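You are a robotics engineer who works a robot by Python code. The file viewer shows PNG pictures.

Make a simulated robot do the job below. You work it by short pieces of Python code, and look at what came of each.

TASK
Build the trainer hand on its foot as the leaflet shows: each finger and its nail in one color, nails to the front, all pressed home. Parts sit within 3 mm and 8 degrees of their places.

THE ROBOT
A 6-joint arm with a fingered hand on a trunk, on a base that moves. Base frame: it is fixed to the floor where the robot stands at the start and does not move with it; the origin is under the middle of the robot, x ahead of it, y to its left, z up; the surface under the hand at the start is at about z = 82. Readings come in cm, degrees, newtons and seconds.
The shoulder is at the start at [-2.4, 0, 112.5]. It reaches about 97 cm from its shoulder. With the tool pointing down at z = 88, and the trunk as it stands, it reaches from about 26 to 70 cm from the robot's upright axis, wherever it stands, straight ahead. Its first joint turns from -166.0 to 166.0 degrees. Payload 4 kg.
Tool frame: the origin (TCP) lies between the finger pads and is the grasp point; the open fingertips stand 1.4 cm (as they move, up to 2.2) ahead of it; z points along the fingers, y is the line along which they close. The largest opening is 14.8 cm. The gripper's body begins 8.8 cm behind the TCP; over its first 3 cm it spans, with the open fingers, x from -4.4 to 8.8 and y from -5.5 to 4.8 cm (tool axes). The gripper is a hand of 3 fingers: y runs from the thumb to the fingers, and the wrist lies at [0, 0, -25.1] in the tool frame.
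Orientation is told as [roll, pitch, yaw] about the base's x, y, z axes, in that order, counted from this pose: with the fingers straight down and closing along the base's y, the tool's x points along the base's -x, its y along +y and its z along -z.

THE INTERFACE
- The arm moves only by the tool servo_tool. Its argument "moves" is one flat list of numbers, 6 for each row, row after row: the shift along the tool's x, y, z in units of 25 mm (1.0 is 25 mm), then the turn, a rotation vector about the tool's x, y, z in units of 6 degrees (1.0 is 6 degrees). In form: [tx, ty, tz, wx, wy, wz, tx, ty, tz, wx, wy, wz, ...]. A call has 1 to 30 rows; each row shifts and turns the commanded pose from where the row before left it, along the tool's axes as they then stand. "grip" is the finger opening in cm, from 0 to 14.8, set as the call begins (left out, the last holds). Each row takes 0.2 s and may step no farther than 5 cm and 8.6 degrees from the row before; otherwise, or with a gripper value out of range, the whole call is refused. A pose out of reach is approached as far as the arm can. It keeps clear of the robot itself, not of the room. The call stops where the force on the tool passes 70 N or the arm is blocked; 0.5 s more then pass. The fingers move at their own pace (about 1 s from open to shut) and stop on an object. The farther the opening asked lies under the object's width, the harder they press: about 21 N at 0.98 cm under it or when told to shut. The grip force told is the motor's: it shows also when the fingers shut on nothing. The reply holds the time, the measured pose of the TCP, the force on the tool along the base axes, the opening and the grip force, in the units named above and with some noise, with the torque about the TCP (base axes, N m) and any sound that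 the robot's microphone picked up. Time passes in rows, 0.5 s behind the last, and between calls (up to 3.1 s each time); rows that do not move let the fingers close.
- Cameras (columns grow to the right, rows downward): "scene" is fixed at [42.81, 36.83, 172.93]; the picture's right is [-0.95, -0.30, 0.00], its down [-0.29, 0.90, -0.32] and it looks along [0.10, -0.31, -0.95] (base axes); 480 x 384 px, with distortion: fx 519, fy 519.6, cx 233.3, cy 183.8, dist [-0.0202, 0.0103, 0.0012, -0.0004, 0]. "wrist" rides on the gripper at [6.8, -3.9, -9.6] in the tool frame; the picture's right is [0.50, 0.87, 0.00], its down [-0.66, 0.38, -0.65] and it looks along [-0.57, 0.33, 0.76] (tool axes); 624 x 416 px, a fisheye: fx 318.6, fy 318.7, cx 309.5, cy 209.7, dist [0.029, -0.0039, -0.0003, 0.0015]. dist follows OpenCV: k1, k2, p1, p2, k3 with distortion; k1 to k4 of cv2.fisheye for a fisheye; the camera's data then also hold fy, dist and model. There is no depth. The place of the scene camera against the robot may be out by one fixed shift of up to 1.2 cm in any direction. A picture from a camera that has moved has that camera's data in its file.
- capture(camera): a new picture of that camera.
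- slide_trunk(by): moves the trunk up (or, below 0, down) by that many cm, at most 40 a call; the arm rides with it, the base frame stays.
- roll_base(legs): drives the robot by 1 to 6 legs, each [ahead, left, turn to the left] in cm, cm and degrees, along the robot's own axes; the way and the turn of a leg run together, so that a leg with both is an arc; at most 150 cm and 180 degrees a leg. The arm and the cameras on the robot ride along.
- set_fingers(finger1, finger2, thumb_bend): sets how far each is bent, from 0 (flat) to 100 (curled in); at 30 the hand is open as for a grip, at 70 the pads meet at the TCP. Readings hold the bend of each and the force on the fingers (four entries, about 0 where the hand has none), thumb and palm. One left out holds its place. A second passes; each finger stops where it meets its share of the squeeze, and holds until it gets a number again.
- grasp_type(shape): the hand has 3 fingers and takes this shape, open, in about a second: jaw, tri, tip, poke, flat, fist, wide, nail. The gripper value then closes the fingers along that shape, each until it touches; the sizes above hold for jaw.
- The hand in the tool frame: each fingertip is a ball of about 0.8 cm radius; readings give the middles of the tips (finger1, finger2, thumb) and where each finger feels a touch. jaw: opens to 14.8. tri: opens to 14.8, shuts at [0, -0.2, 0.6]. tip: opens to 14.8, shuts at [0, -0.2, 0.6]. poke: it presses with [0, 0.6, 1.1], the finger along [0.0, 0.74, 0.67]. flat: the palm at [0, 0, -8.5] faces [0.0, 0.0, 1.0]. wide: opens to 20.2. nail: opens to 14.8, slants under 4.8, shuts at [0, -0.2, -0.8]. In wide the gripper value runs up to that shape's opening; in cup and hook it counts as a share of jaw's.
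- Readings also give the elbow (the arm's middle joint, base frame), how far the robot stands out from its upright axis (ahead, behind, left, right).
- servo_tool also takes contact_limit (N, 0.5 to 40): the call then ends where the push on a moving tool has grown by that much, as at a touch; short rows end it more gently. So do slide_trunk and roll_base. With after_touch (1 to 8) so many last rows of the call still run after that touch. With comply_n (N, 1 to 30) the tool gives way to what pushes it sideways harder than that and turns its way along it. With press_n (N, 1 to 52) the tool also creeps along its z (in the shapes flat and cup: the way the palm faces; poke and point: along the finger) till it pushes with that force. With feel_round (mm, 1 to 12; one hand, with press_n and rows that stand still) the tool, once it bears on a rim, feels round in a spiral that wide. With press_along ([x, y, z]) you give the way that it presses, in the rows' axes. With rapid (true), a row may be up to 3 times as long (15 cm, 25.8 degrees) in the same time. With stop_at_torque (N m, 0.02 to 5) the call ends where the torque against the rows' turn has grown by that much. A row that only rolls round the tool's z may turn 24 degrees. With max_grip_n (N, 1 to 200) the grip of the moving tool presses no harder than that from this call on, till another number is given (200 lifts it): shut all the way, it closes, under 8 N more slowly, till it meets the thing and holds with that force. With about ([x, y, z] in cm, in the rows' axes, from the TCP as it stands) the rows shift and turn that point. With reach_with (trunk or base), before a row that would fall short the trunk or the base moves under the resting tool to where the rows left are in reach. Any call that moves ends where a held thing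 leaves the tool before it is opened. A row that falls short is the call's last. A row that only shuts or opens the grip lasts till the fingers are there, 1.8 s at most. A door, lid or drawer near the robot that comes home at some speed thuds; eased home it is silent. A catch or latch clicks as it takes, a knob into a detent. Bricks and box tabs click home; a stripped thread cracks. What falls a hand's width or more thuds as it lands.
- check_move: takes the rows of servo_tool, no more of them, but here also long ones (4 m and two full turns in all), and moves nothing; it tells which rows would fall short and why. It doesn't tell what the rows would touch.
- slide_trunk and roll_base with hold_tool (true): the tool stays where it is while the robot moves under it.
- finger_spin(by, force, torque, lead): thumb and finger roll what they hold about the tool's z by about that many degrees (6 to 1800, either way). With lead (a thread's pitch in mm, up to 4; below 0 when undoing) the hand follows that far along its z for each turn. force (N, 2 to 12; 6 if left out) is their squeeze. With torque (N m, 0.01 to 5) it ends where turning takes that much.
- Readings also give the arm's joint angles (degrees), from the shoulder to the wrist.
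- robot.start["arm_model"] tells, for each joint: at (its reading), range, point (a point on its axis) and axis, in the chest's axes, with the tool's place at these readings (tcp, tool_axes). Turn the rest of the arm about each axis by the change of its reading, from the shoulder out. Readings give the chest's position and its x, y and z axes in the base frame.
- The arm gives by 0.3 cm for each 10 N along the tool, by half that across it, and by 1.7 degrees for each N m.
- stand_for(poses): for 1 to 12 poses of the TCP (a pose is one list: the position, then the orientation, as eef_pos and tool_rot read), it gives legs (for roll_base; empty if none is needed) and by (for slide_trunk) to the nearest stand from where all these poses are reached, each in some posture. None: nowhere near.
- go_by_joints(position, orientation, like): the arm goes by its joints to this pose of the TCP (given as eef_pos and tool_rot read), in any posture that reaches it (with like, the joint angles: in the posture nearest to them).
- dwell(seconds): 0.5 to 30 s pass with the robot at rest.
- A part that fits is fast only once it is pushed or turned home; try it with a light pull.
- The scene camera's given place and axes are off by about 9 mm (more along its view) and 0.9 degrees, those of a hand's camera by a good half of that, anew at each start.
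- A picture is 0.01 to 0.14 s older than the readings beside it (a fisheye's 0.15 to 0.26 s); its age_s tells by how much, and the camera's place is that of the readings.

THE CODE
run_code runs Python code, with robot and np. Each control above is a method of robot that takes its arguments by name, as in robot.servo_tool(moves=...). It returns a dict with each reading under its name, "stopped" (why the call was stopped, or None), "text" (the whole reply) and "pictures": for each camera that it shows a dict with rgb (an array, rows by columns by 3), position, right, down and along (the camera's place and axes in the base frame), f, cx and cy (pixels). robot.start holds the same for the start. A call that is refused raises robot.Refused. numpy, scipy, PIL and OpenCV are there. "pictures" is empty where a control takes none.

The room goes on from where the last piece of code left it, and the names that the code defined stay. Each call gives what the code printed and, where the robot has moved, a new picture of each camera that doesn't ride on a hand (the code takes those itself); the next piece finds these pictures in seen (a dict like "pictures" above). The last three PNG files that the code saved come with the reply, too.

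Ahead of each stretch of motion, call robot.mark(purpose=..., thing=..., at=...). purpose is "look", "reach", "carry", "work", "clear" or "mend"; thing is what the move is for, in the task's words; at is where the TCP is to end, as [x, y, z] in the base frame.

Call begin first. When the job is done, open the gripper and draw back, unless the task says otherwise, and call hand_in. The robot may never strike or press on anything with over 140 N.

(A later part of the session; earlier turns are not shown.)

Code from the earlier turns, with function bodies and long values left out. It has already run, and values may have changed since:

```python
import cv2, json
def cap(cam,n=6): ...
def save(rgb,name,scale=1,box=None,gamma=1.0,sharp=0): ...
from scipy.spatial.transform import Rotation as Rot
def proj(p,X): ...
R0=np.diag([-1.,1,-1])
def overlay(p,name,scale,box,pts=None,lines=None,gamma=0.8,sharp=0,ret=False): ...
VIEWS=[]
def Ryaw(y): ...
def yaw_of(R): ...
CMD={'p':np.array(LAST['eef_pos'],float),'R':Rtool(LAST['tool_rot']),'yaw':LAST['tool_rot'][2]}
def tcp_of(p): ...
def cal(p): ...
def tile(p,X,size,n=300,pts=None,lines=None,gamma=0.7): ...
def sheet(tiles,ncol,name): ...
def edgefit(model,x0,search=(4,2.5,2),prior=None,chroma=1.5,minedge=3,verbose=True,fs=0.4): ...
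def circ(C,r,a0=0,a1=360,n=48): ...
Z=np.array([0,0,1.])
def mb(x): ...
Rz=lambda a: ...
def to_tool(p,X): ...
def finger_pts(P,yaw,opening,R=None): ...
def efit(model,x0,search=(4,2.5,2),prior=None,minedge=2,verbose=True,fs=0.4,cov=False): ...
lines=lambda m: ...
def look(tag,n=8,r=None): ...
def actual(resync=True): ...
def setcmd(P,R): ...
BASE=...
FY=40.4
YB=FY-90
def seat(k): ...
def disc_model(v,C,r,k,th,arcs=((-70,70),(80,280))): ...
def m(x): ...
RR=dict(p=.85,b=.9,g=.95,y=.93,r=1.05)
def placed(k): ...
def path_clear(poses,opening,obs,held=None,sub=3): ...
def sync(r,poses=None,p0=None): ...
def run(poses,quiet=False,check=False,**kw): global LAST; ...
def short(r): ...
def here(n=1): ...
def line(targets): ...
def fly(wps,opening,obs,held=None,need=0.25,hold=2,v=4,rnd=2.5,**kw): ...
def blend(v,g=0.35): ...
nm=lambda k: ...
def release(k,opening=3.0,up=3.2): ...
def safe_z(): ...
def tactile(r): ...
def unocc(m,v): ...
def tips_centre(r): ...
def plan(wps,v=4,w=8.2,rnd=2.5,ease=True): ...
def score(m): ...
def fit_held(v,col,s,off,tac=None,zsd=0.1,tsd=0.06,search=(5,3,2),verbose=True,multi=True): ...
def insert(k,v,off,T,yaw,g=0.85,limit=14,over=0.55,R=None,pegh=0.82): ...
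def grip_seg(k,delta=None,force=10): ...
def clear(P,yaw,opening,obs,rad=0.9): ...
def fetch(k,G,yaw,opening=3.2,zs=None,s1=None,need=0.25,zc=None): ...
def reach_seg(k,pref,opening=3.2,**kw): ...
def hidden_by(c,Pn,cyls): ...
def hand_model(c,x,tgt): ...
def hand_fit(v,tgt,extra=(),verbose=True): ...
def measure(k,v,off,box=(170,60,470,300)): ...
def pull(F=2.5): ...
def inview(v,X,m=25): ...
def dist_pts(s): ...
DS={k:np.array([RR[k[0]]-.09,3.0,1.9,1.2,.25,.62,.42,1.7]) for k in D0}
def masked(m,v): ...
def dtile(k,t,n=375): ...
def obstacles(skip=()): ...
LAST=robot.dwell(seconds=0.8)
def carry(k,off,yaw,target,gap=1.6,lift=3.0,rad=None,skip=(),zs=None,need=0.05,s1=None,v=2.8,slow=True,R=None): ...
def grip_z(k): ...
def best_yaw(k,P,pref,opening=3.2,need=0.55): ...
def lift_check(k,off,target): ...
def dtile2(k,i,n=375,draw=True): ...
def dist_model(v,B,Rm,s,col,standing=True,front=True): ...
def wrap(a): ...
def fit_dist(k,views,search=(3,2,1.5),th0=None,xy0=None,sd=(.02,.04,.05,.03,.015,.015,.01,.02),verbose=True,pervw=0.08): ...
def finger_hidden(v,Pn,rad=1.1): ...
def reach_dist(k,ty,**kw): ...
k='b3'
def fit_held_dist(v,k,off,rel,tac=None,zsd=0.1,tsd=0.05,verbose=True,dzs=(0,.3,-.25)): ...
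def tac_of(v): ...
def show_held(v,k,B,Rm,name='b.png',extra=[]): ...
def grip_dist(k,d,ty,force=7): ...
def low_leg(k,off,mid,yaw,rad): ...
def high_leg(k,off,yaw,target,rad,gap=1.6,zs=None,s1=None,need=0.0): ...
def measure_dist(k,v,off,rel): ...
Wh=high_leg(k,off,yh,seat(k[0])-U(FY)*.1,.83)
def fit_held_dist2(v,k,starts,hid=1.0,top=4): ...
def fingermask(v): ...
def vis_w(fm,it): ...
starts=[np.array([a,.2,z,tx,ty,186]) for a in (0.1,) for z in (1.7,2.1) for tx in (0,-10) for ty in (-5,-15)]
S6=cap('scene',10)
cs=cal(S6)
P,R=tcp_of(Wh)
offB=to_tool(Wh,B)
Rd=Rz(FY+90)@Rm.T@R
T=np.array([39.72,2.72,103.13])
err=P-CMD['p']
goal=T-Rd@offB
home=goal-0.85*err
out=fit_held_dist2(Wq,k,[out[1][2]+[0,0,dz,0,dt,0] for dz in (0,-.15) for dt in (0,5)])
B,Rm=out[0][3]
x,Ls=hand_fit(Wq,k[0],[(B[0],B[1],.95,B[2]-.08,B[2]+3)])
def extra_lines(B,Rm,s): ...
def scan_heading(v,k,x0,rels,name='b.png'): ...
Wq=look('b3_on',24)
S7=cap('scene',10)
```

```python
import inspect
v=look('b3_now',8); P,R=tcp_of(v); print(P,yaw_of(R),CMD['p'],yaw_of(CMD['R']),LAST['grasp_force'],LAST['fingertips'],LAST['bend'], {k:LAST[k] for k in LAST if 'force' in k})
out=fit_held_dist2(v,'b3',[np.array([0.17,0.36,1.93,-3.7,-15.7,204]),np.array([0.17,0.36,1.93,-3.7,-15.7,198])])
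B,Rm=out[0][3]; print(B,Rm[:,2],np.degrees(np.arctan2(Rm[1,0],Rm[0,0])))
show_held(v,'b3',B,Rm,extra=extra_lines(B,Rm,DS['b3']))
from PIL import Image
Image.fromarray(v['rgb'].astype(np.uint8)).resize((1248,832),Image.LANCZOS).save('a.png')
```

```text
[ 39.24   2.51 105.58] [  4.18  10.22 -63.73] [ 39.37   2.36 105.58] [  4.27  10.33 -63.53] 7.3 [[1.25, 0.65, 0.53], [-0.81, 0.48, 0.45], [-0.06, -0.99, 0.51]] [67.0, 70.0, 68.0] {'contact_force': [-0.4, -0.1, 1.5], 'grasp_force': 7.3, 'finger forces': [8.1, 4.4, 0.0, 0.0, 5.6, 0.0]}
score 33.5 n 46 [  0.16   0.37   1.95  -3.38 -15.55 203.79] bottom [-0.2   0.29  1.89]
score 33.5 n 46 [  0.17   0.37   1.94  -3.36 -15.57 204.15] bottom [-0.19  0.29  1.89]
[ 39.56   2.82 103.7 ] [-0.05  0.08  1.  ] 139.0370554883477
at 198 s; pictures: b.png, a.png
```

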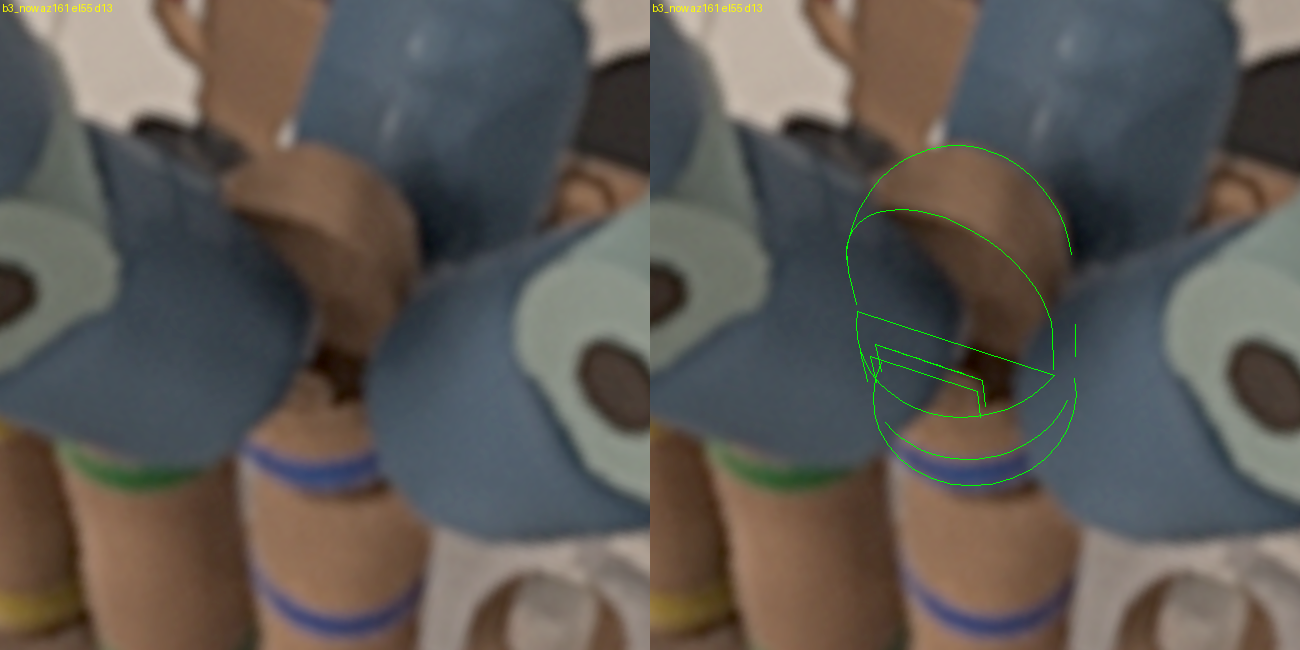

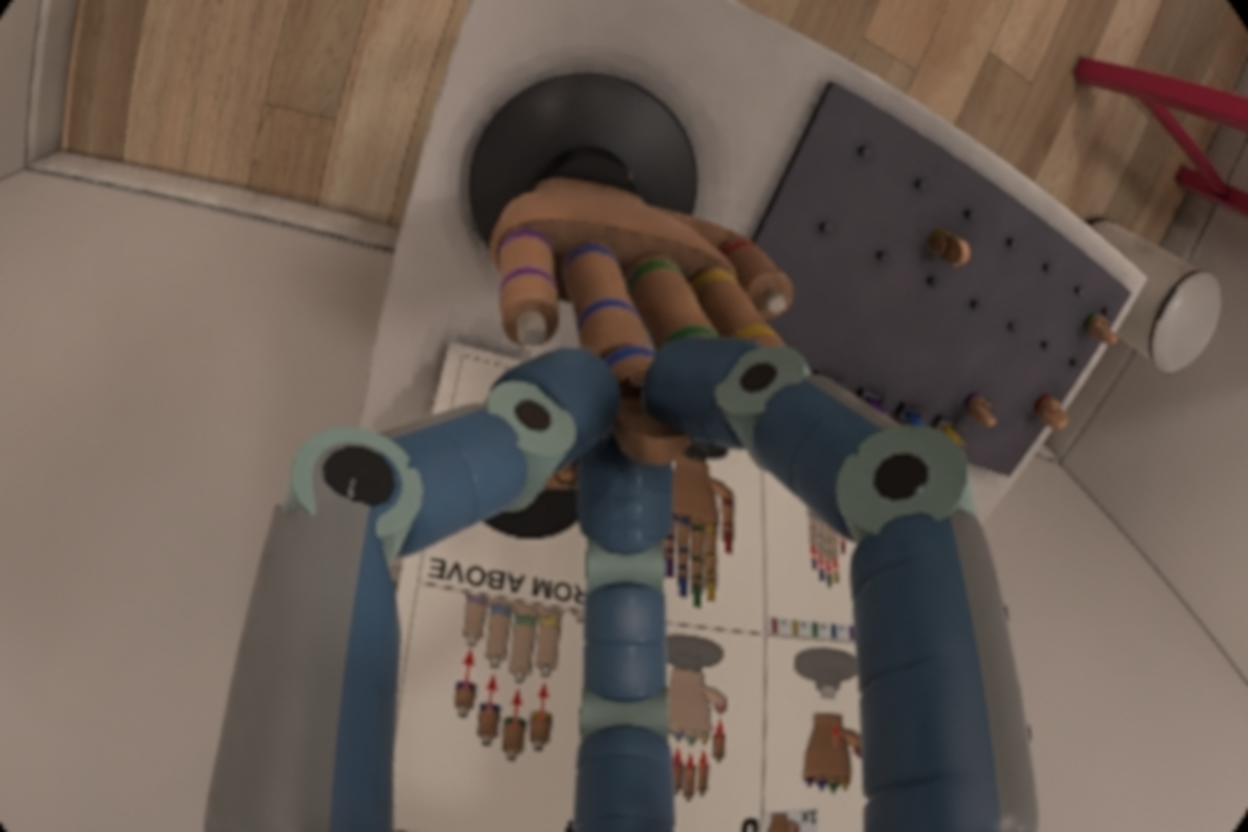

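```python
off=to_tool(v,B); Rd=Rz(FY+90)@Rm.T@R; print(yaw_of(Rd))
x,Ls=hand_fit(v,'b',[(B[0],B[1],DS['b3'][0]+.08,B[2]-.08,B[2]+3)]); T=seat('b')+x; print('seat',T,'move',T-B)
Ph=T-Rd@off
for t in LAST['fingertips']:
    w=Ph+Rd@np.array(t); 
    for c in 'gp':
        s=seat(c)+x; rr=np.linalg.norm((w-s)[:2]); dz=w[2]-s[2]
        print(np.round(w,2),c,'rad',round(rr,2),'dz',round(dz,2),'gap body',round(np.hypot(max(rr-RR[c+'2'] if c+'2' in RR else rr-0.9,0),max(dz,0))-.8,2),'gap peg',round(np.hypot(max(rr-.35,0),max(dz-.82,0))-.8,2))
print(RR)
```

```text
[  3.51  15.52 -72.45]
fit [ 0.16 -0.04 -0.04] n 239/470 med|e| 0.53
seat [ 39.61   2.66 103.11] move [ 0.05 -0.17 -0.6 ]
[ 39.57   3.72 104.83] g rad 1.76 dz 0.87 gap body 0.42 gap peg 0.61
[ 39.57   3.72 104.83] p rad 2.97 dz 3.78 gap body 3.51 gap peg 3.15
[ 40.01   1.75 104.34] g rad 2.66 dz 0.39 gap body 1.0 gap peg 1.51
[ 40.01   1.75 104.34] p rad 2.13 dz 3.29 gap body 2.72 gap peg 2.25
[ 38.38   2.04 104.4 ] g rad 3.56 dz 0.44 gap body 1.89 gap peg 2.41
[ 38.38   2.04 104.4 ] p rad 0.92 dz 3.35 gap body 2.55 gap peg 1.79
{'p': 0.85, 'b': 0.9, 'g': 0.95, 'y': 0.93, 'r': 1.05}
at 198 s; pictures: none, as the robot has not moved
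```

```python
r=insert('b3',v,off,T,None,g=0.8,limit=15,over=0.5,R=Rd)
print(LAST['grasp_force'],LAST['fingertips'],LAST['bend'])
v=look('b3_press',8); P,R=tcp_of(v)
out=fit_held_dist2(v,'b3',[np.array([0.17,0.36,1.93,-3.7,-15.7,204]),np.array([0.17,0.36,1.7,-3.7,-15.7,204]),np.array([0.17,0.36,1.5,-3.7,-15.7,204])])
B,Rm=out[0][3]; print(B,Rm[:,2],np.degrees(np.arctan2(Rm[1,0],Rm[0,0])))
x,Ls=hand_fit(v,'b',[(B[0],B[1],DS['b3'][0]+.08,B[2]-.08,B[2]+3)]); T=seat('b')+x; print('seat',T,'move',T-B)
show_held(v,'b3',B,Rm,extra=extra_lines(B,Rm,DS['b3'])+Ls)
```

```text
t 199.8 [39.42, 2.09, 105.27] [3.4, 15.6, -72.6] F [0.5, 0.2, 2.2] open 0.97 ff [15.0, 4.3, 5.7] STOP stopped in row 6: the force on the tool changed by as much a | touch: [[1.22, 0.62, 0.58], [-0.31, 0.43, 0.74], [0.2, -0.41, 0.58]]
z over expected home 0.30
6.9 [[1.26, 0.75, 0.66], [-0.81, 0.48, 0.45], [-0.01, -0.83, 0.5]] [67.0, 70.0, 68.0]
score 29.2 n 44 [  0.26   0.44   1.8   -1.87 -23.44 206.53] bottom [-0.21  0.4   1.7 ]
score 28.4 n 44 [  0.24   0.45   1.85  -2.59 -23.7  205.96] bottom [-0.26  0.4   1.74]
score 19.6 n 58 [  0.27   0.28   1.47  -7.74  -7.62 206.57] bottom [0.15 0.16 1.46]
[ 39.77   2.47 103.59] [-0.06  0.12  0.99] 132.79877308227458
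fit [ 0.14 -0.14 -0.06] n 254/470 med|e| 0.60
seat [ 39.6    2.55 103.08] move [-0.17  0.09 -0.51]
at 200 s; pictures: scene, b.png
```

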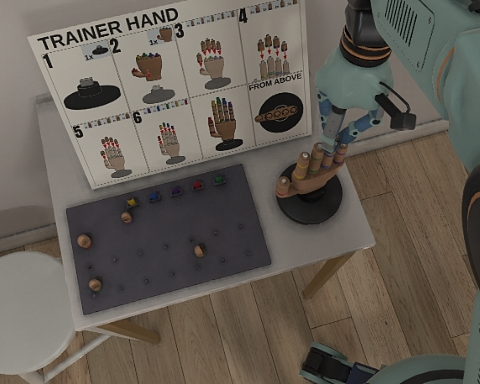

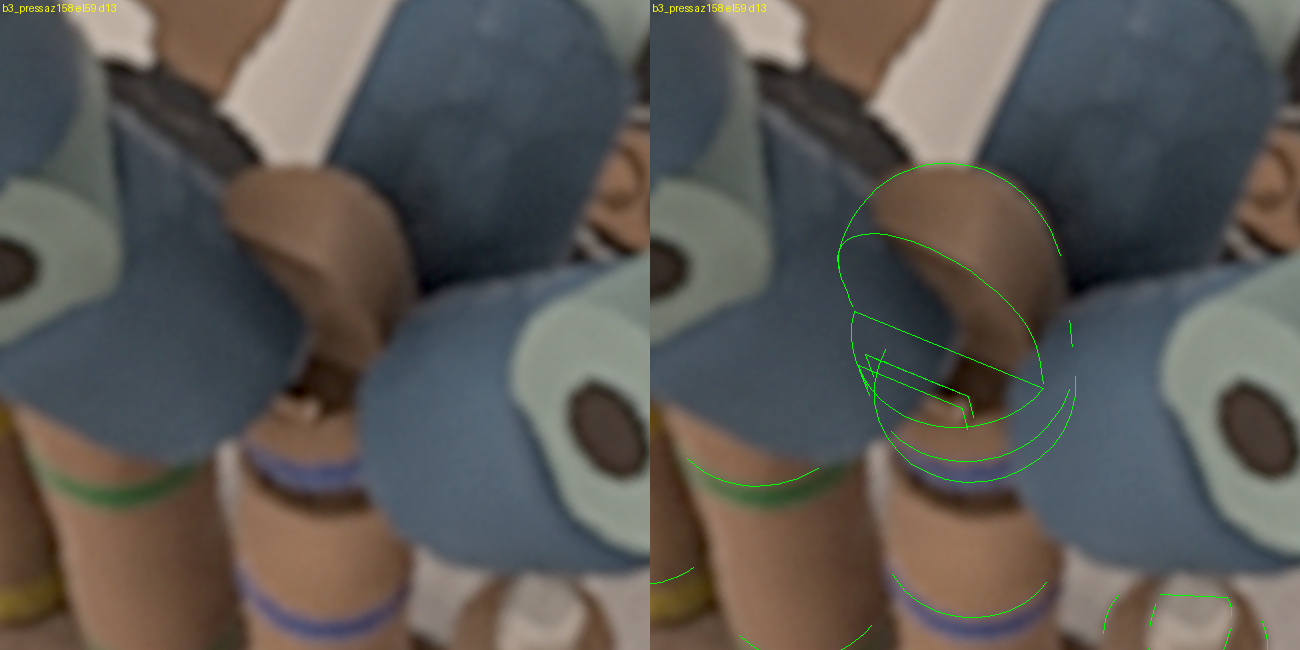

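```python
P,R=tcp_of(v); err=P-CMD['p']; print('err',err)
sh=np.r_[(T-B)[:2]*1.05,0]
robot.mark(purpose='work',thing=nm('b3'),at=(P+sh-Z*0.5).tolist())
p=CMD['p'].copy()
r=run(line([(p+sh+Z*0.08,CMD['R'],0.25),(p+sh-Z*0.6,CMD['R'],0.2)]),contact_limit=6)
print(LAST['grasp_force'],LAST['fingertips'],LAST['bend'])
v=look('b3_press2',8); P,R=tcp_of(v)
out=fit_held_dist2(v,'b3',[out[0][2],out[0][2]+[0,0,0,0,6,0],out[0][2]+[0,0,.2,0,0,0]])
B,Rm=out[0][3]; print(B,Rm[:,2],np.degrees(np.arctan2(Rm[1,0],Rm[0,0])))
x,Ls=hand_fit(v,'b',[(B[0],B[1],DS['b3'][0]+.08,B[2]-.08,B[2]+3)]); T=seat('b')+x; print('seat',T,'move',T-B)
show_held(v,'b3',B,Rm,extra=extra_lines(B,Rm,DS['b3'])+Ls)
```

```text
err [-0.06 -0.03  0.  ]
t 201.4 [39.11, 2.34, 105.13] [3.4, 15.6, -72.6] F [0.7, -0.8, 2.1] open 1.05 ff [14.5, 3.9, 5.2] STOP stopped in row 5: the force on the tool changed by as much a | touch: [[1.28, 0.49, 0.54], [-0.2, 0.48, 0.57], [0.19, -0.39, 0.59]]
6.9 [[1.38, 0.47, 0.58], [-0.81, 0.67, 0.38], [0.04, -0.95, 0.51]] [67.0, 70.0, 68.0]
score 27.6 n 42 [  0.3    0.39   1.9    0.55 -24.   210.66] bottom [-0.22  0.41  1.79]
score 27.4 n 42 [  0.31   0.4    1.9    0.88 -23.7  210.68] bottom [-0.21  0.42  1.79]
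score 27.0 n 42 [  0.28   0.42   1.98  -0.87 -24.67 210.73] bottom [-0.3   0.4   1.85]
[ 39.59   2.66 103.4 ] [-0.11  0.12  0.99] 137.06188500621474
fit [ 0.15 -0.12 -0.04] n 203/470 med|e| 0.59
seat [ 39.6    2.57 103.1 ] move [ 0.01 -0.08 -0.29]
at 201 s; pictures: scene, b.png
```

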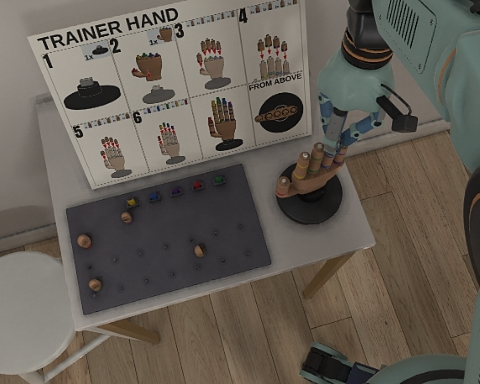

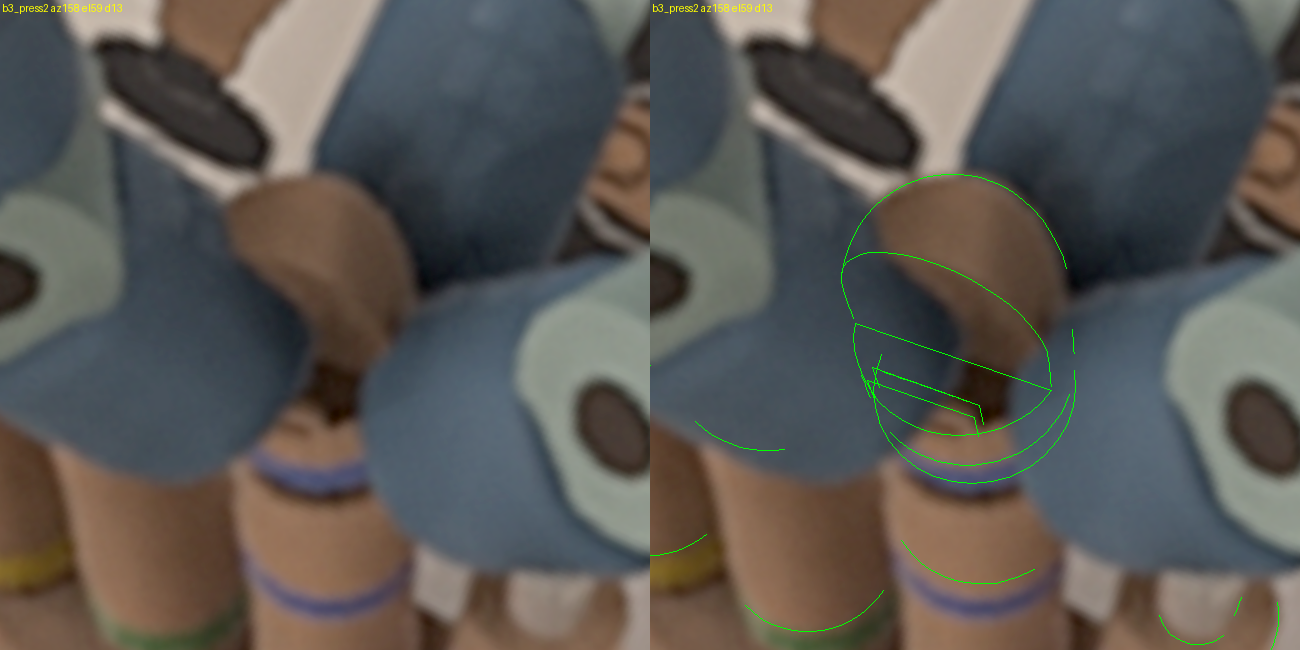

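```python
robot.mark(purpose='mend',thing=nm('b3'),at=CMD['p'].tolist())
r=run(here(3),grip=2.6)
print(LAST['grasp_force'],LAST['fingertips'],LAST['bend'])
v=look('b3_free',8); P,R=tcp_of(v)
x,Ls=hand_fit(v,'b',[(B[0],B[1],DS['b3'][0]+.08,B[2]-.08,B[2]+3)]); T=seat('b')+x; print('seat',T)
show_held(v,'b3',T,Rz(FY+90),extra=extra_lines(T,Rz(FY+90),DS['b3'])+Ls)
```

```text
t 202.8 [39.12, 2.36, 105.08] [3.4, 15.6, -72.6] F [-0.2, 0.2, -0.4] open 2.59 ff [0.3, 0.0, 0.0]  | mean force: [0.05, -0.11, 0.51]
0.0 [[1.86, 0.97, 0.63], [-1.83, 1.14, 0.6], [-0.02, -2.11, 0.61]] [63.0, 63.0, 63.0]
fit [ 0.09 -0.19  0.05] n 161/470 med|e| 0.56
seat [ 39.55   2.51 103.19]
at 203 s; pictures: scene, b.png
```

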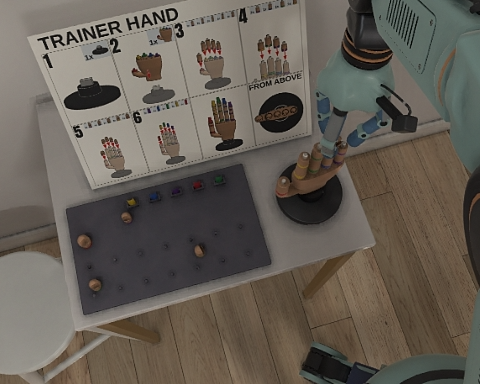

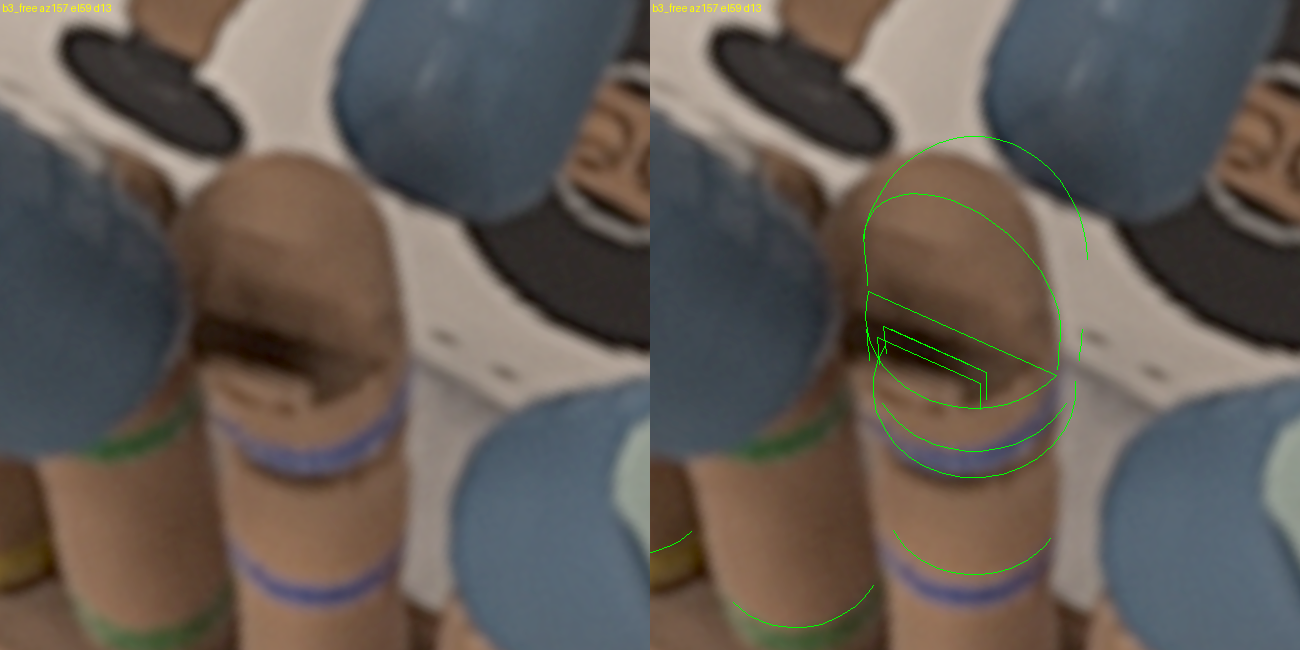

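```python
def fit_free(v,k,B0,th0,tilts=((0,0),),top=3,sd=(.15,.15,.2,8,8,10)):
    c=cal(v); s=DS[k]; fm=fingermask(v); out=[]
    un=lambda x:(B0+x[:3],Rot.from_euler('xy',x[3:5],degrees=True).as_matrix()@Rz(x[5]))
    def Mod(x):
        B,Rm=un(x); o=dist_model(c,B,Rm,s,k[0],False); r,H,h0,hs,d,dl,wl,hl=s
        return o
    for t in tilts:
        xs=np.array([0,0,0,t[0],t[1],th0],float); x=xs.copy()
        for sr in ((6,4),(3,2,1.5)):
            w=[it[4]*vis_w(fm,it) for it in Mod(x)]; M=lambda x:[it[:4]+(q,) for it,q in zip(Mod(x),w)]
            x=efit(M,x,search=sr,prior=lambda x:(x-xs)/np.array(sd),minedge=1.2,verbose=False)
        out.append((score(M(x)),x,un(x)))
    out.sort(key=lambda t:-t[0])
    for o in out[:top]: print('score %.1f'%o[0],o[1],'axis',o[2][1][:,2],'heading %.1f'%np.degrees(np.arctan2(o[2][1][1,0],o[2][1][0,0])))
    return out
o=fit_free(v,'b3',T+Z*.15,134,((0,0),(-7,-5),(-9,0),(-5,5)))
B,Rm=o[0][2]; show_held(v,'b3',B,Rm,extra=extra_lines(B,Rm,DS['b3']))
sheet([tile(v,B+Z*1.0,4,900,gamma=.6)],1,'a.png')
```

```text
score 60.4 [  0.13   0.09  -0.05  -6.87  -4.43 133.89] axis [-0.08  0.12  0.99] heading 133.7
score 59.9 [  0.12   0.09  -0.04  -6.85  -4.63 134.33] axis [-0.08  0.12  0.99] heading 134.2
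score 59.9 [  0.11   0.11  -0.01  -6.35  -4.9  135.42] axis [-0.08  0.11  0.99] heading 135.2
at 203 s; pictures: b.png, a.png
```

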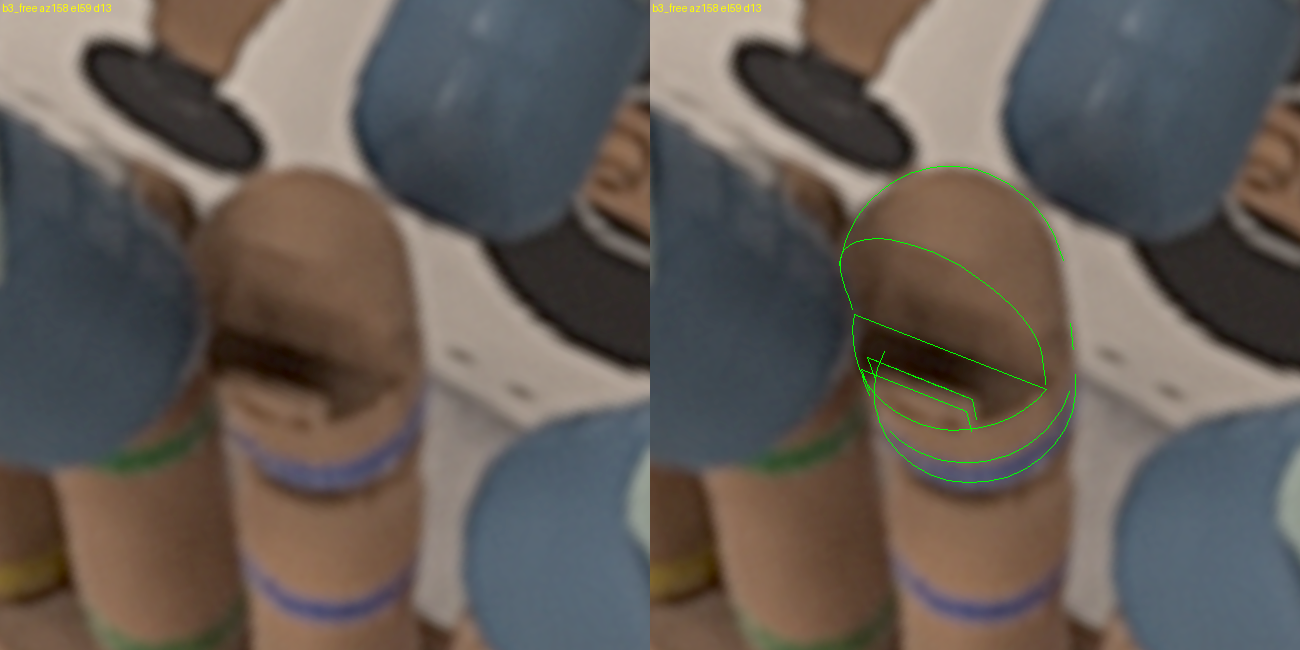

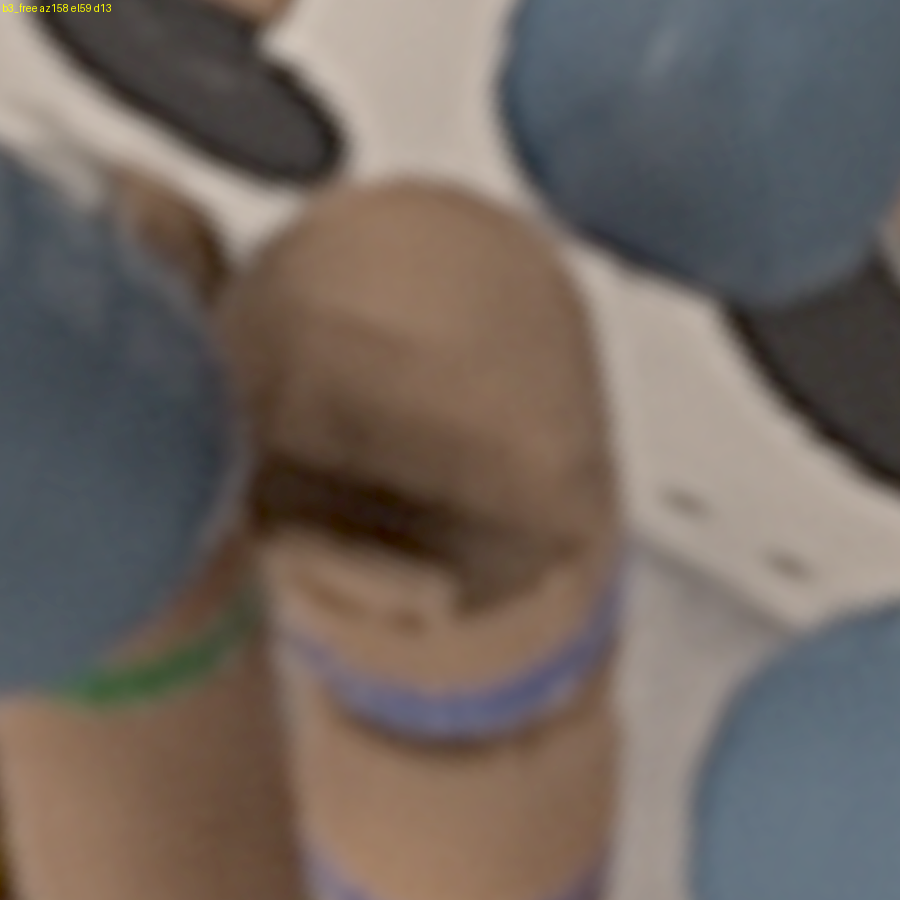

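```python
def clearR(P,R,opening,obs,rad=0.8):
    Q=finger_pts(P,0,opening,R); o={}
    for k,(x,y,r,z1) in obs.items(): o[k]=round(float((np.hypot(np.maximum(np.hypot(Q[:,0]-x,Q[:,1]-y)-r,0),np.maximum(Q[:,2]-z1,0))-rad).min()),2)
    return sorted(o.items(),key=lambda t:t[1])[:3]
P,R=tcp_of(v); print(P,CMD['p'])
G=seat('b')+[0.08,-0.05,0.15+0.8+0.6]
poses=line([(G+(CMD['p']-P)*.5,Ryaw(YB+3),0.5)])
ob=obstacles(skip=('b3',)); c0=seat('b'); ob['piece']=(c0[0]+.05,c0[1]+.05,.82,c0[2]+2.6)
for q,Q in poses: print(np.round(q,2),clearR(q,Q,3.1,ob))
```

```text
[ 39.18   2.27 105.11] [ 39.24   2.21 105.15]
[ 39.3    2.28 105.08] [('piece', 0.31), ('Fg', 0.44), ('pegg', 0.46)]
[ 39.35   2.34 105.01] [('piece', 0.39), ('Fg', 0.4), ('pegg', 0.59)]
[ 39.4    2.41 104.93] [('Fg', 0.39), ('piece', 0.46), ('pegg', 0.73)]
[ 39.45   2.48 104.86] [('Fg', 0.42), ('piece', 0.51), ('pegg', 0.87)]
[ 39.51   2.55 104.79] [('Fg', 0.48), ('piece', 0.56), ('pegg', 0.99)]
[ 39.56   2.61 104.72] [('Fg', 0.56), ('piece', 0.59), ('Fb', 0.9)]
at 203 s; pictures: none, as the robot has not moved
```

```python
robot.mark(purpose='mend',thing=nm('b3'),at=G.tolist())
poses=line([(G+(CMD['p']-P)*.5,Ryaw(YB+3),0.6)])
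r=run(poses+[poses[-1]]*2,grip=3.0)
v=look('b3_level',8); P,R=tcp_of(v); blend(v)
x,Ls=hand_fit(v,'b',[(B[0],B[1],DS['b3'][0]+.08,B[2]-.08,B[2]+3)]); T=seat('b')+x; print('seat',T,'tcp',P)
o=fit_free(v,'b3',T+Z*.15,134,((0,0),(-7,-5),(5,5),(-5,5),(5,-5)))
B,Rm=o[0][2]; show_held(v,'b3',B,Rm,extra=extra_lines(B,Rm,DS['b3'])+Ls)
```

```text
t 204.4 [39.36, 2.81, 104.65] [0.1, -0.2, -46.8] F [-0.5, -0.7, -0.1] open 2.92 ff [0.0, 0.1, 0.1]  | mean force: [0.39, 0.01, -0.05]
pose err [-0.11  0.16 -0.03] [-0.1  -0.14  0.22]
fit [ 0.11  0.04 -0.08] n 217/470 med|e| 0.75
seat [ 39.56   2.74 103.06] tcp [ 39.45   2.77 104.68]
score 75.0 [  0.01   0.05   0.22  -6.87  -3.81 139.5 ] axis [-0.07  0.12  0.99] heading 139.5
score 74.8 [  0.02   0.03   0.21  -7.37  -3.47 139.3 ] axis [-0.06  0.13  0.99] heading 139.3
score 74.8 [  0.02   0.03   0.21  -7.54  -3.57 139.16] axis [-0.06  0.13  0.99] heading 139.1
at 204 s; pictures: scene, b.png
```

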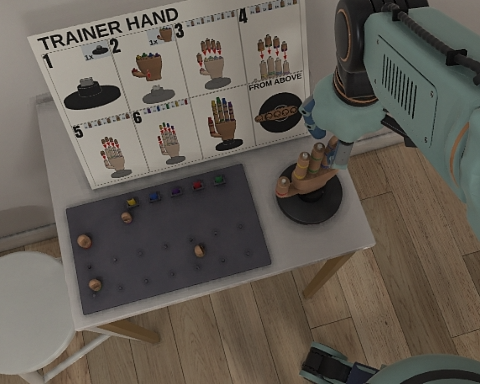

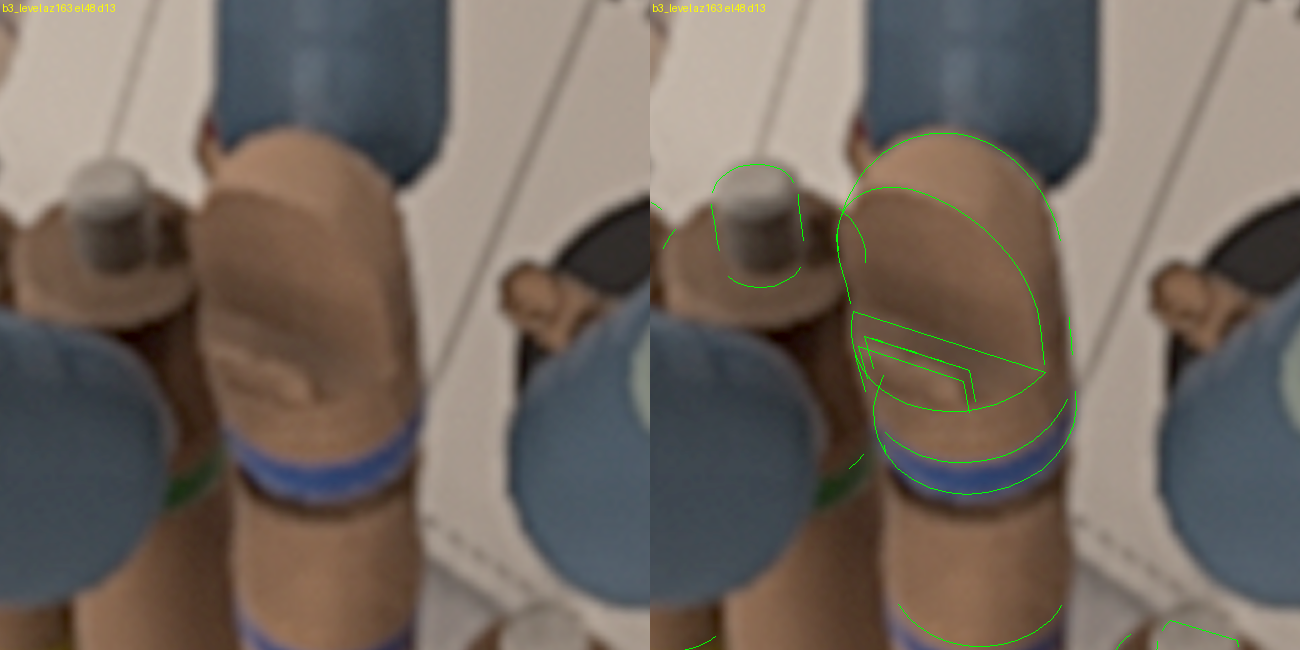

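```python
def fit_free2(vs,k,B0s,th0,t0=(0,0),free_th=True,sd=(.15,.15,.2,8,8,20)):
    cs=[cal(v) for v in vs]; s=DS[k]; fms=[fingermask(v) for v in vs]; n=len(vs)
    def un(x,i): return (B0s[i]+x[:3]+x[6+3*i:9+3*i],Rot.from_euler('xy',x[3:5],degrees=True).as_matrix()@Rz(x[5] if free_th else th0))
    def Mod(x): return [(i,it) for i in range(n) for it in dist_model(cs[i],*un(x,i),s,k[0],False)]
    xs=np.r_[0,0,0,t0,th0,np.zeros(3*n)]; x=xs.copy(); SD=np.r_[sd,np.full(3*n,.06)]
    for sr in ((6,4),(3,2,1.5)):
        w=[it[4]*vis_w(fms[i],it) for i,it in Mod(x)]; M=lambda x:[it[:4]+(q,) for (i,it),q in zip(Mod(x),w)]
        x=efit(M,x,search=sr,prior=lambda x:(x-xs)/SD,minedge=1.2,verbose=False)
    Rm=un(x,0)[1]; print('score %.1f'%score(M(x)),x[:6],'axis',Rm[:,2],'heading %.1f'%np.degrees(np.arctan2(Rm[1,0],Rm[0,0])))
    return x,[un(x,i) for i in range(n)]
vf=[w for w in VIEWS if w['tag']=='b3_free'][-1]
Tf=np.array([39.58,2.54,103.12])
for th in (128,132,136,140,144):
    xx,ps=fit_free2([vf,v],'b3',[Tf+Z*.3,T+Z*.3],th,(-7,-4),free_th=False)
xx,ps=fit_free2([vf,v],'b3',[Tf+Z*.3,T+Z*.3],136,(-7,-4))
sheet([tile(w,b+Z*1.4,3.4,600,gamma=.7) for w,(b,m) in zip([vf,v],ps)]+[tile(w,b+Z*1.4,3.4,600,gamma=.7,lines=lines(dist_model(cal(w),b,m,DS['b3'],'b',False))+extra_lines(b,m,DS['b3'])) for w,(b,m) in zip([vf,v],ps)],2,'a.png')
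```

```text
score 123.6 [  0.03   0.06   0.05  -7.94  -4.81 128.  ] axis [-0.08  0.14  0.99] heading 127.8
score 128.9 [  0.02   0.08   0.08  -6.73  -5.38 132.  ] axis [-0.09  0.12  0.99] heading 131.7
score 132.6 [  0.01   0.1    0.08  -6.04  -5.51 136.  ] axis [-0.1   0.11  0.99] heading 135.7
score 133.1 [  0.     0.09   0.09  -6.39  -5.1  140.  ] axis [-0.09  0.11  0.99] heading 139.8
score 128.9 [  0.02   0.09   0.07  -6.57  -5.48 144.  ] axis [-0.09  0.11  0.99] heading 143.8
score 132.6 [ -0.     0.09   0.09  -6.38  -5.11 139.22] axis [-0.09  0.11  0.99] heading 139.0
at 204 s; pictures: a.png
```

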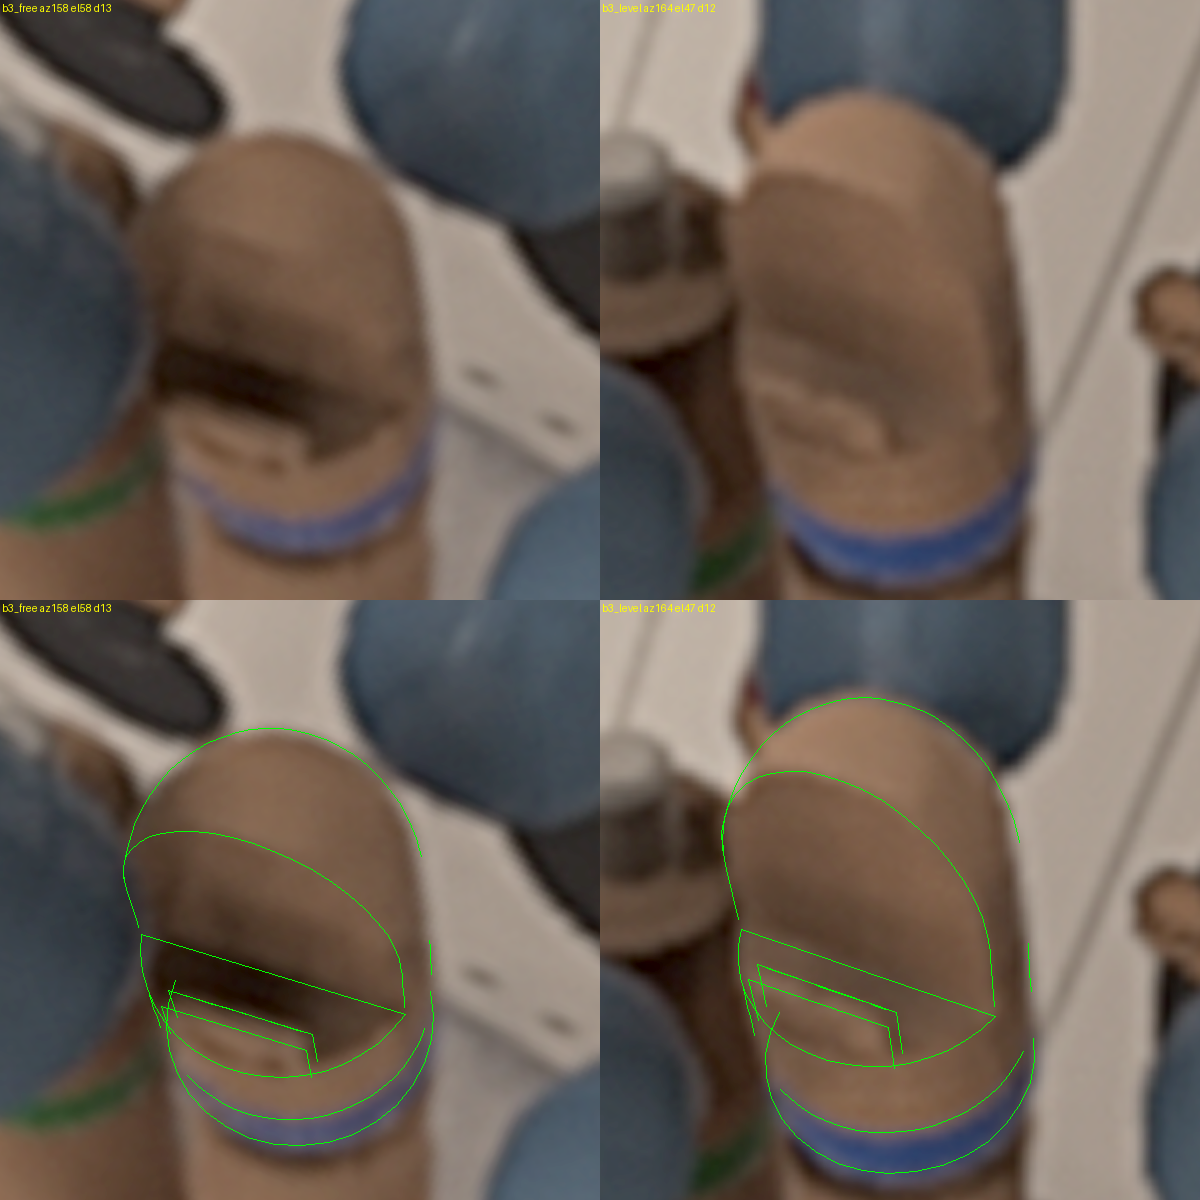

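```python
B,Rm=ps[1]; Rm=Rot.from_euler('xy',[-6.4,-4.6],degrees=True).as_matrix()@Rz(138)
run(here(1),grip=0,max_grip_n=9,quiet=True); run(here(2)); print(LAST['grasp_force'],LAST['fingertips'],LAST['bend'])
v2=look('b3_regrip',8); P,R=tcp_of(v2)
o=fit_free(v2,'b3',B,138,((-6.4,-4.6),),sd=(.1,.1,.08,4,4,4)); B2,Rm2=o[0][2]
x,Ls=hand_fit(v2,'b',[(B[0],B[1],DS['b3'][0]+.08,B[2]-.08,B[2]+3)]); T=seat('b')+x; print('seat',T,'tcp',P,'B',B2)
show_held(v2,'b3',B2,Rm2,extra=extra_lines(B2,Rm2,DS['b3'])+Ls)
```

```text
t 206.3 [39.41, 2.76, 104.66] [0.1, -0.1, -46.9] F [-0.3, -0.4, 0.4] open 1.1 ff [6.2, 5.5, 6.2]  | mean force: [-0.22, -0.33, 0.05] | touch: [[0.8, 0.49, 0.49], [-0.78, 0.36, 0.51], [-0.07, -0.68, 0.56]]
6.0 [[1.18, 0.73, 0.61], [-1.31, 0.68, 0.58], [-0.06, -1.17, 0.52]] [67.0, 67.0, 68.0]
score 68.7 [  0.18  -0.09   0.08  -3.59  -3.07 137.65] axis [-0.05  0.06  1.  ] heading 137.6
fit [ 0.18  0.05 -0.01] n 227/470 med|e| 0.62
seat [ 39.63   2.74 103.13] tcp [ 39.47   2.74 104.67] B [ 39.74   2.72 103.58]
at 206 s; pictures: scene, b.png
```

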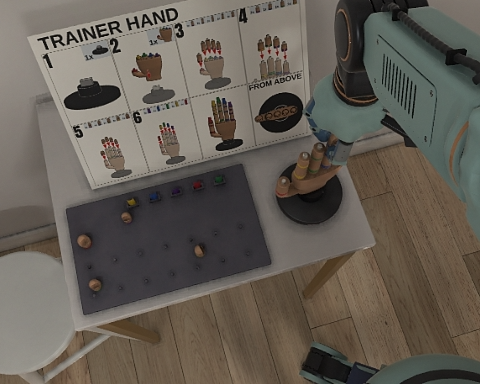

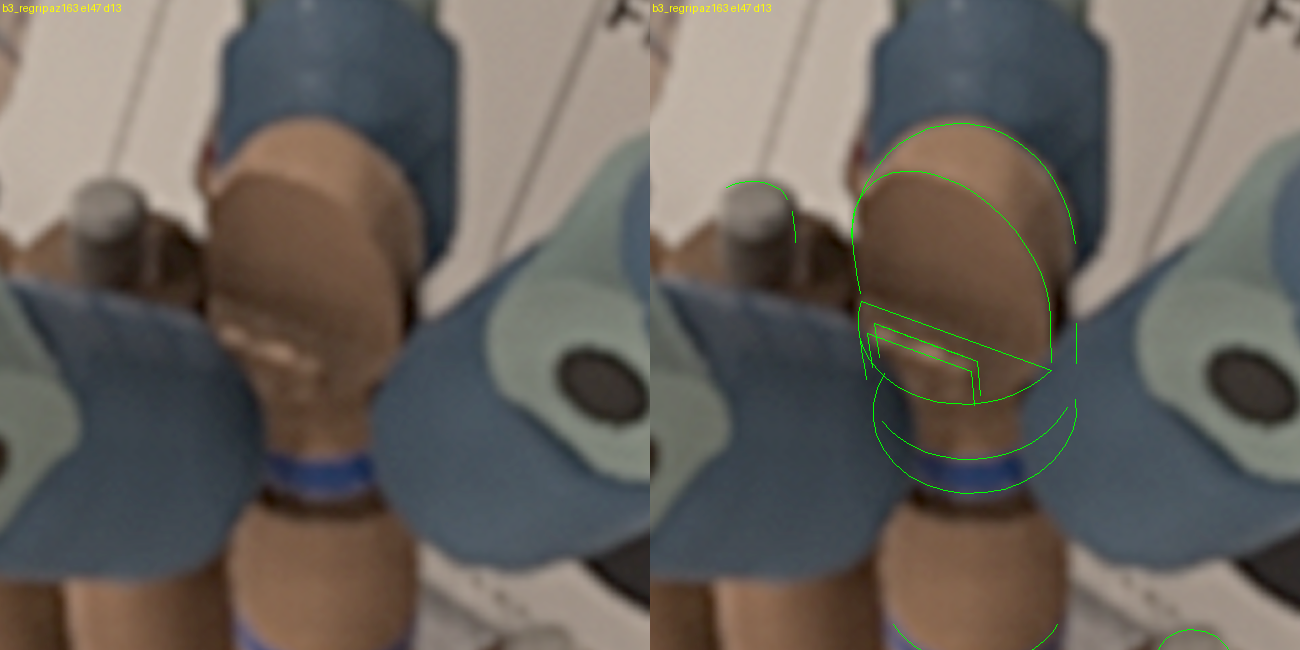

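```python
Rm2=Rot.from_euler('xy',[-2.6,-2.2],degrees=True).as_matrix()@Rz(137.8)
Rd=Rz(FY+90)@Rm2.T@CMD['R']; piv=CMD['p']+CMD['R']@[0,0,.7]; p1=piv-Rd@np.array([0,0,.7])+[-0.04,0,0]; print(yaw_of(Rd),p1)
robot.mark(purpose='work',thing=nm('b3'),at=(p1-Z*0.42).tolist())
r=run(line([(p1+Z*0.03,Rd,0.3),(p1-Z*0.95,Rd,0.25)]),contact_limit=16)
print(LAST['grasp_force'],LAST['fingertips'],LAST['bend'])
v2=look('b3_in',8); P,R=tcp_of(v2)
x,Ls=hand_fit(v2,'b',[(B[0],B[1],DS['b3'][0]+.08,B[2]-.08,B[2]+3)]); T=seat('b')+x
o=fit_free(v2,'b3',T+Z*.1,131,((0,0),),sd=(.1,.1,.2,4,4,6)); B2,Rm2=o[0][2]; print('seat',T,'tcp',P,'B',B2)
show_held(v2,'b3',B2,Rm2,extra=extra_lines(B2,Rm2,DS['b3'])+Ls)
```

```text
[  0.22   3.35 -54.02] [ 39.5    2.63 104.7 ]
t 208.0 [39.48, 2.7, 104.02] [0.1, 3.1, -54.1] F [-1.3, -0.8, 6.9] open 1.13 ff [8.9, 9.8, 9.6]  | touch: [[0.63, 0.41, 0.37], [-0.71, 0.51, 0.43], [-0.08, -0.67, 0.56]] | heard: snap
9.0 [[1.1, 0.77, 0.5], [-1.21, 0.74, 0.56], [0.01, -1.11, 0.5]] [67.0, 67.0, 68.0]
fit [ 0.22  0.04 -0.1 ] n 215/470 med|e| 0.57
score 59.2 [  0.04  -0.08   0.18   1.19   0.21 132.65] axis [ 0.   -0.02  1.  ] heading 132.7
seat [ 39.67   2.74 103.04] tcp [ 39.5    2.64 104.06] B [ 39.7    2.66 103.33]
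at 208 s; pictures: scene, b.png
```

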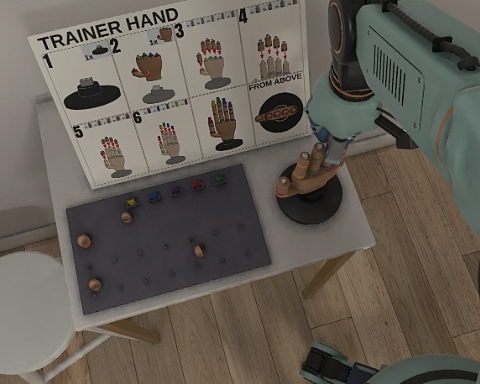

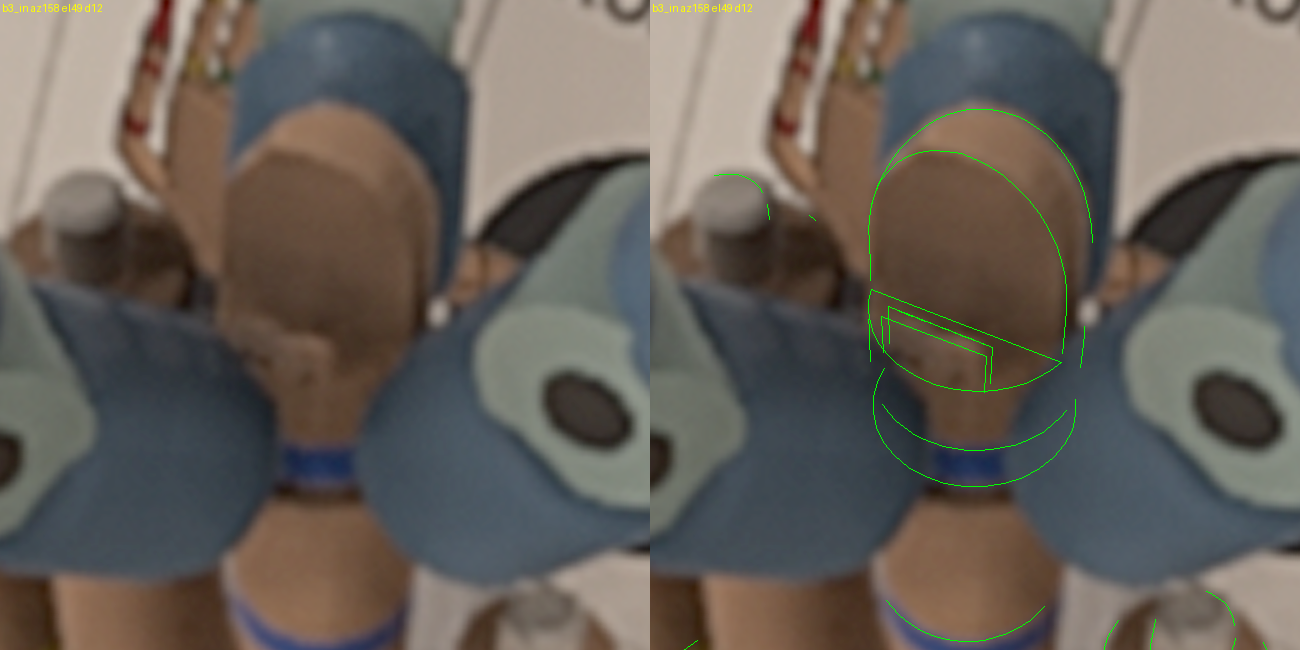

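```python
r=run(here(2))
v2=look('b3_in2',8); P,R=tcp_of(v2)
x,Ls=hand_fit(v2,'b',[(B[0],B[1],DS['b3'][0]+.08,B[2]-.08,B[2]+3)]); T=seat('b')+x
o=fit_free(v2,'b3',T+Z*.1,131,((0,0),),sd=(.1,.1,.2,4,4,6)); B2,Rm2=o[0][2]; print('seat',T,'tcp',P,'B',B2)
sheet([tile(v2,T,7,650),tile(v2,T,7,650,lines=lines(dist_model(cal(v2),B2,Rm2,DS['b3'],'b',False))+Ls)],2,'b.png')
```

```text
t 208.5 [39.48, 2.72, 104.01] [0.1, 3.1, -54.1] F [-0.4, -0.3, 6.4] open 1.13 ff [8.7, 9.8, 9.6]  | mean force: [-0.57, -0.29, 7.32] | touch: [[0.6, 0.54, 0.37], [-0.8, 0.47, 0.34], [-0.08, -0.71, 0.51]]
fit [0.23 0.   0.01] n 216/470 med|e| 0.76
score 58.1 [  0.03  -0.03   0.1    0.65  -0.85 134.49] axis [-0.01 -0.01  1.  ] heading 134.5
seat [ 39.68   2.7  103.16] tcp [ 39.5    2.66 104.05] B [ 39.71   2.68 103.36]
at 209 s; pictures: scene, b.png
```

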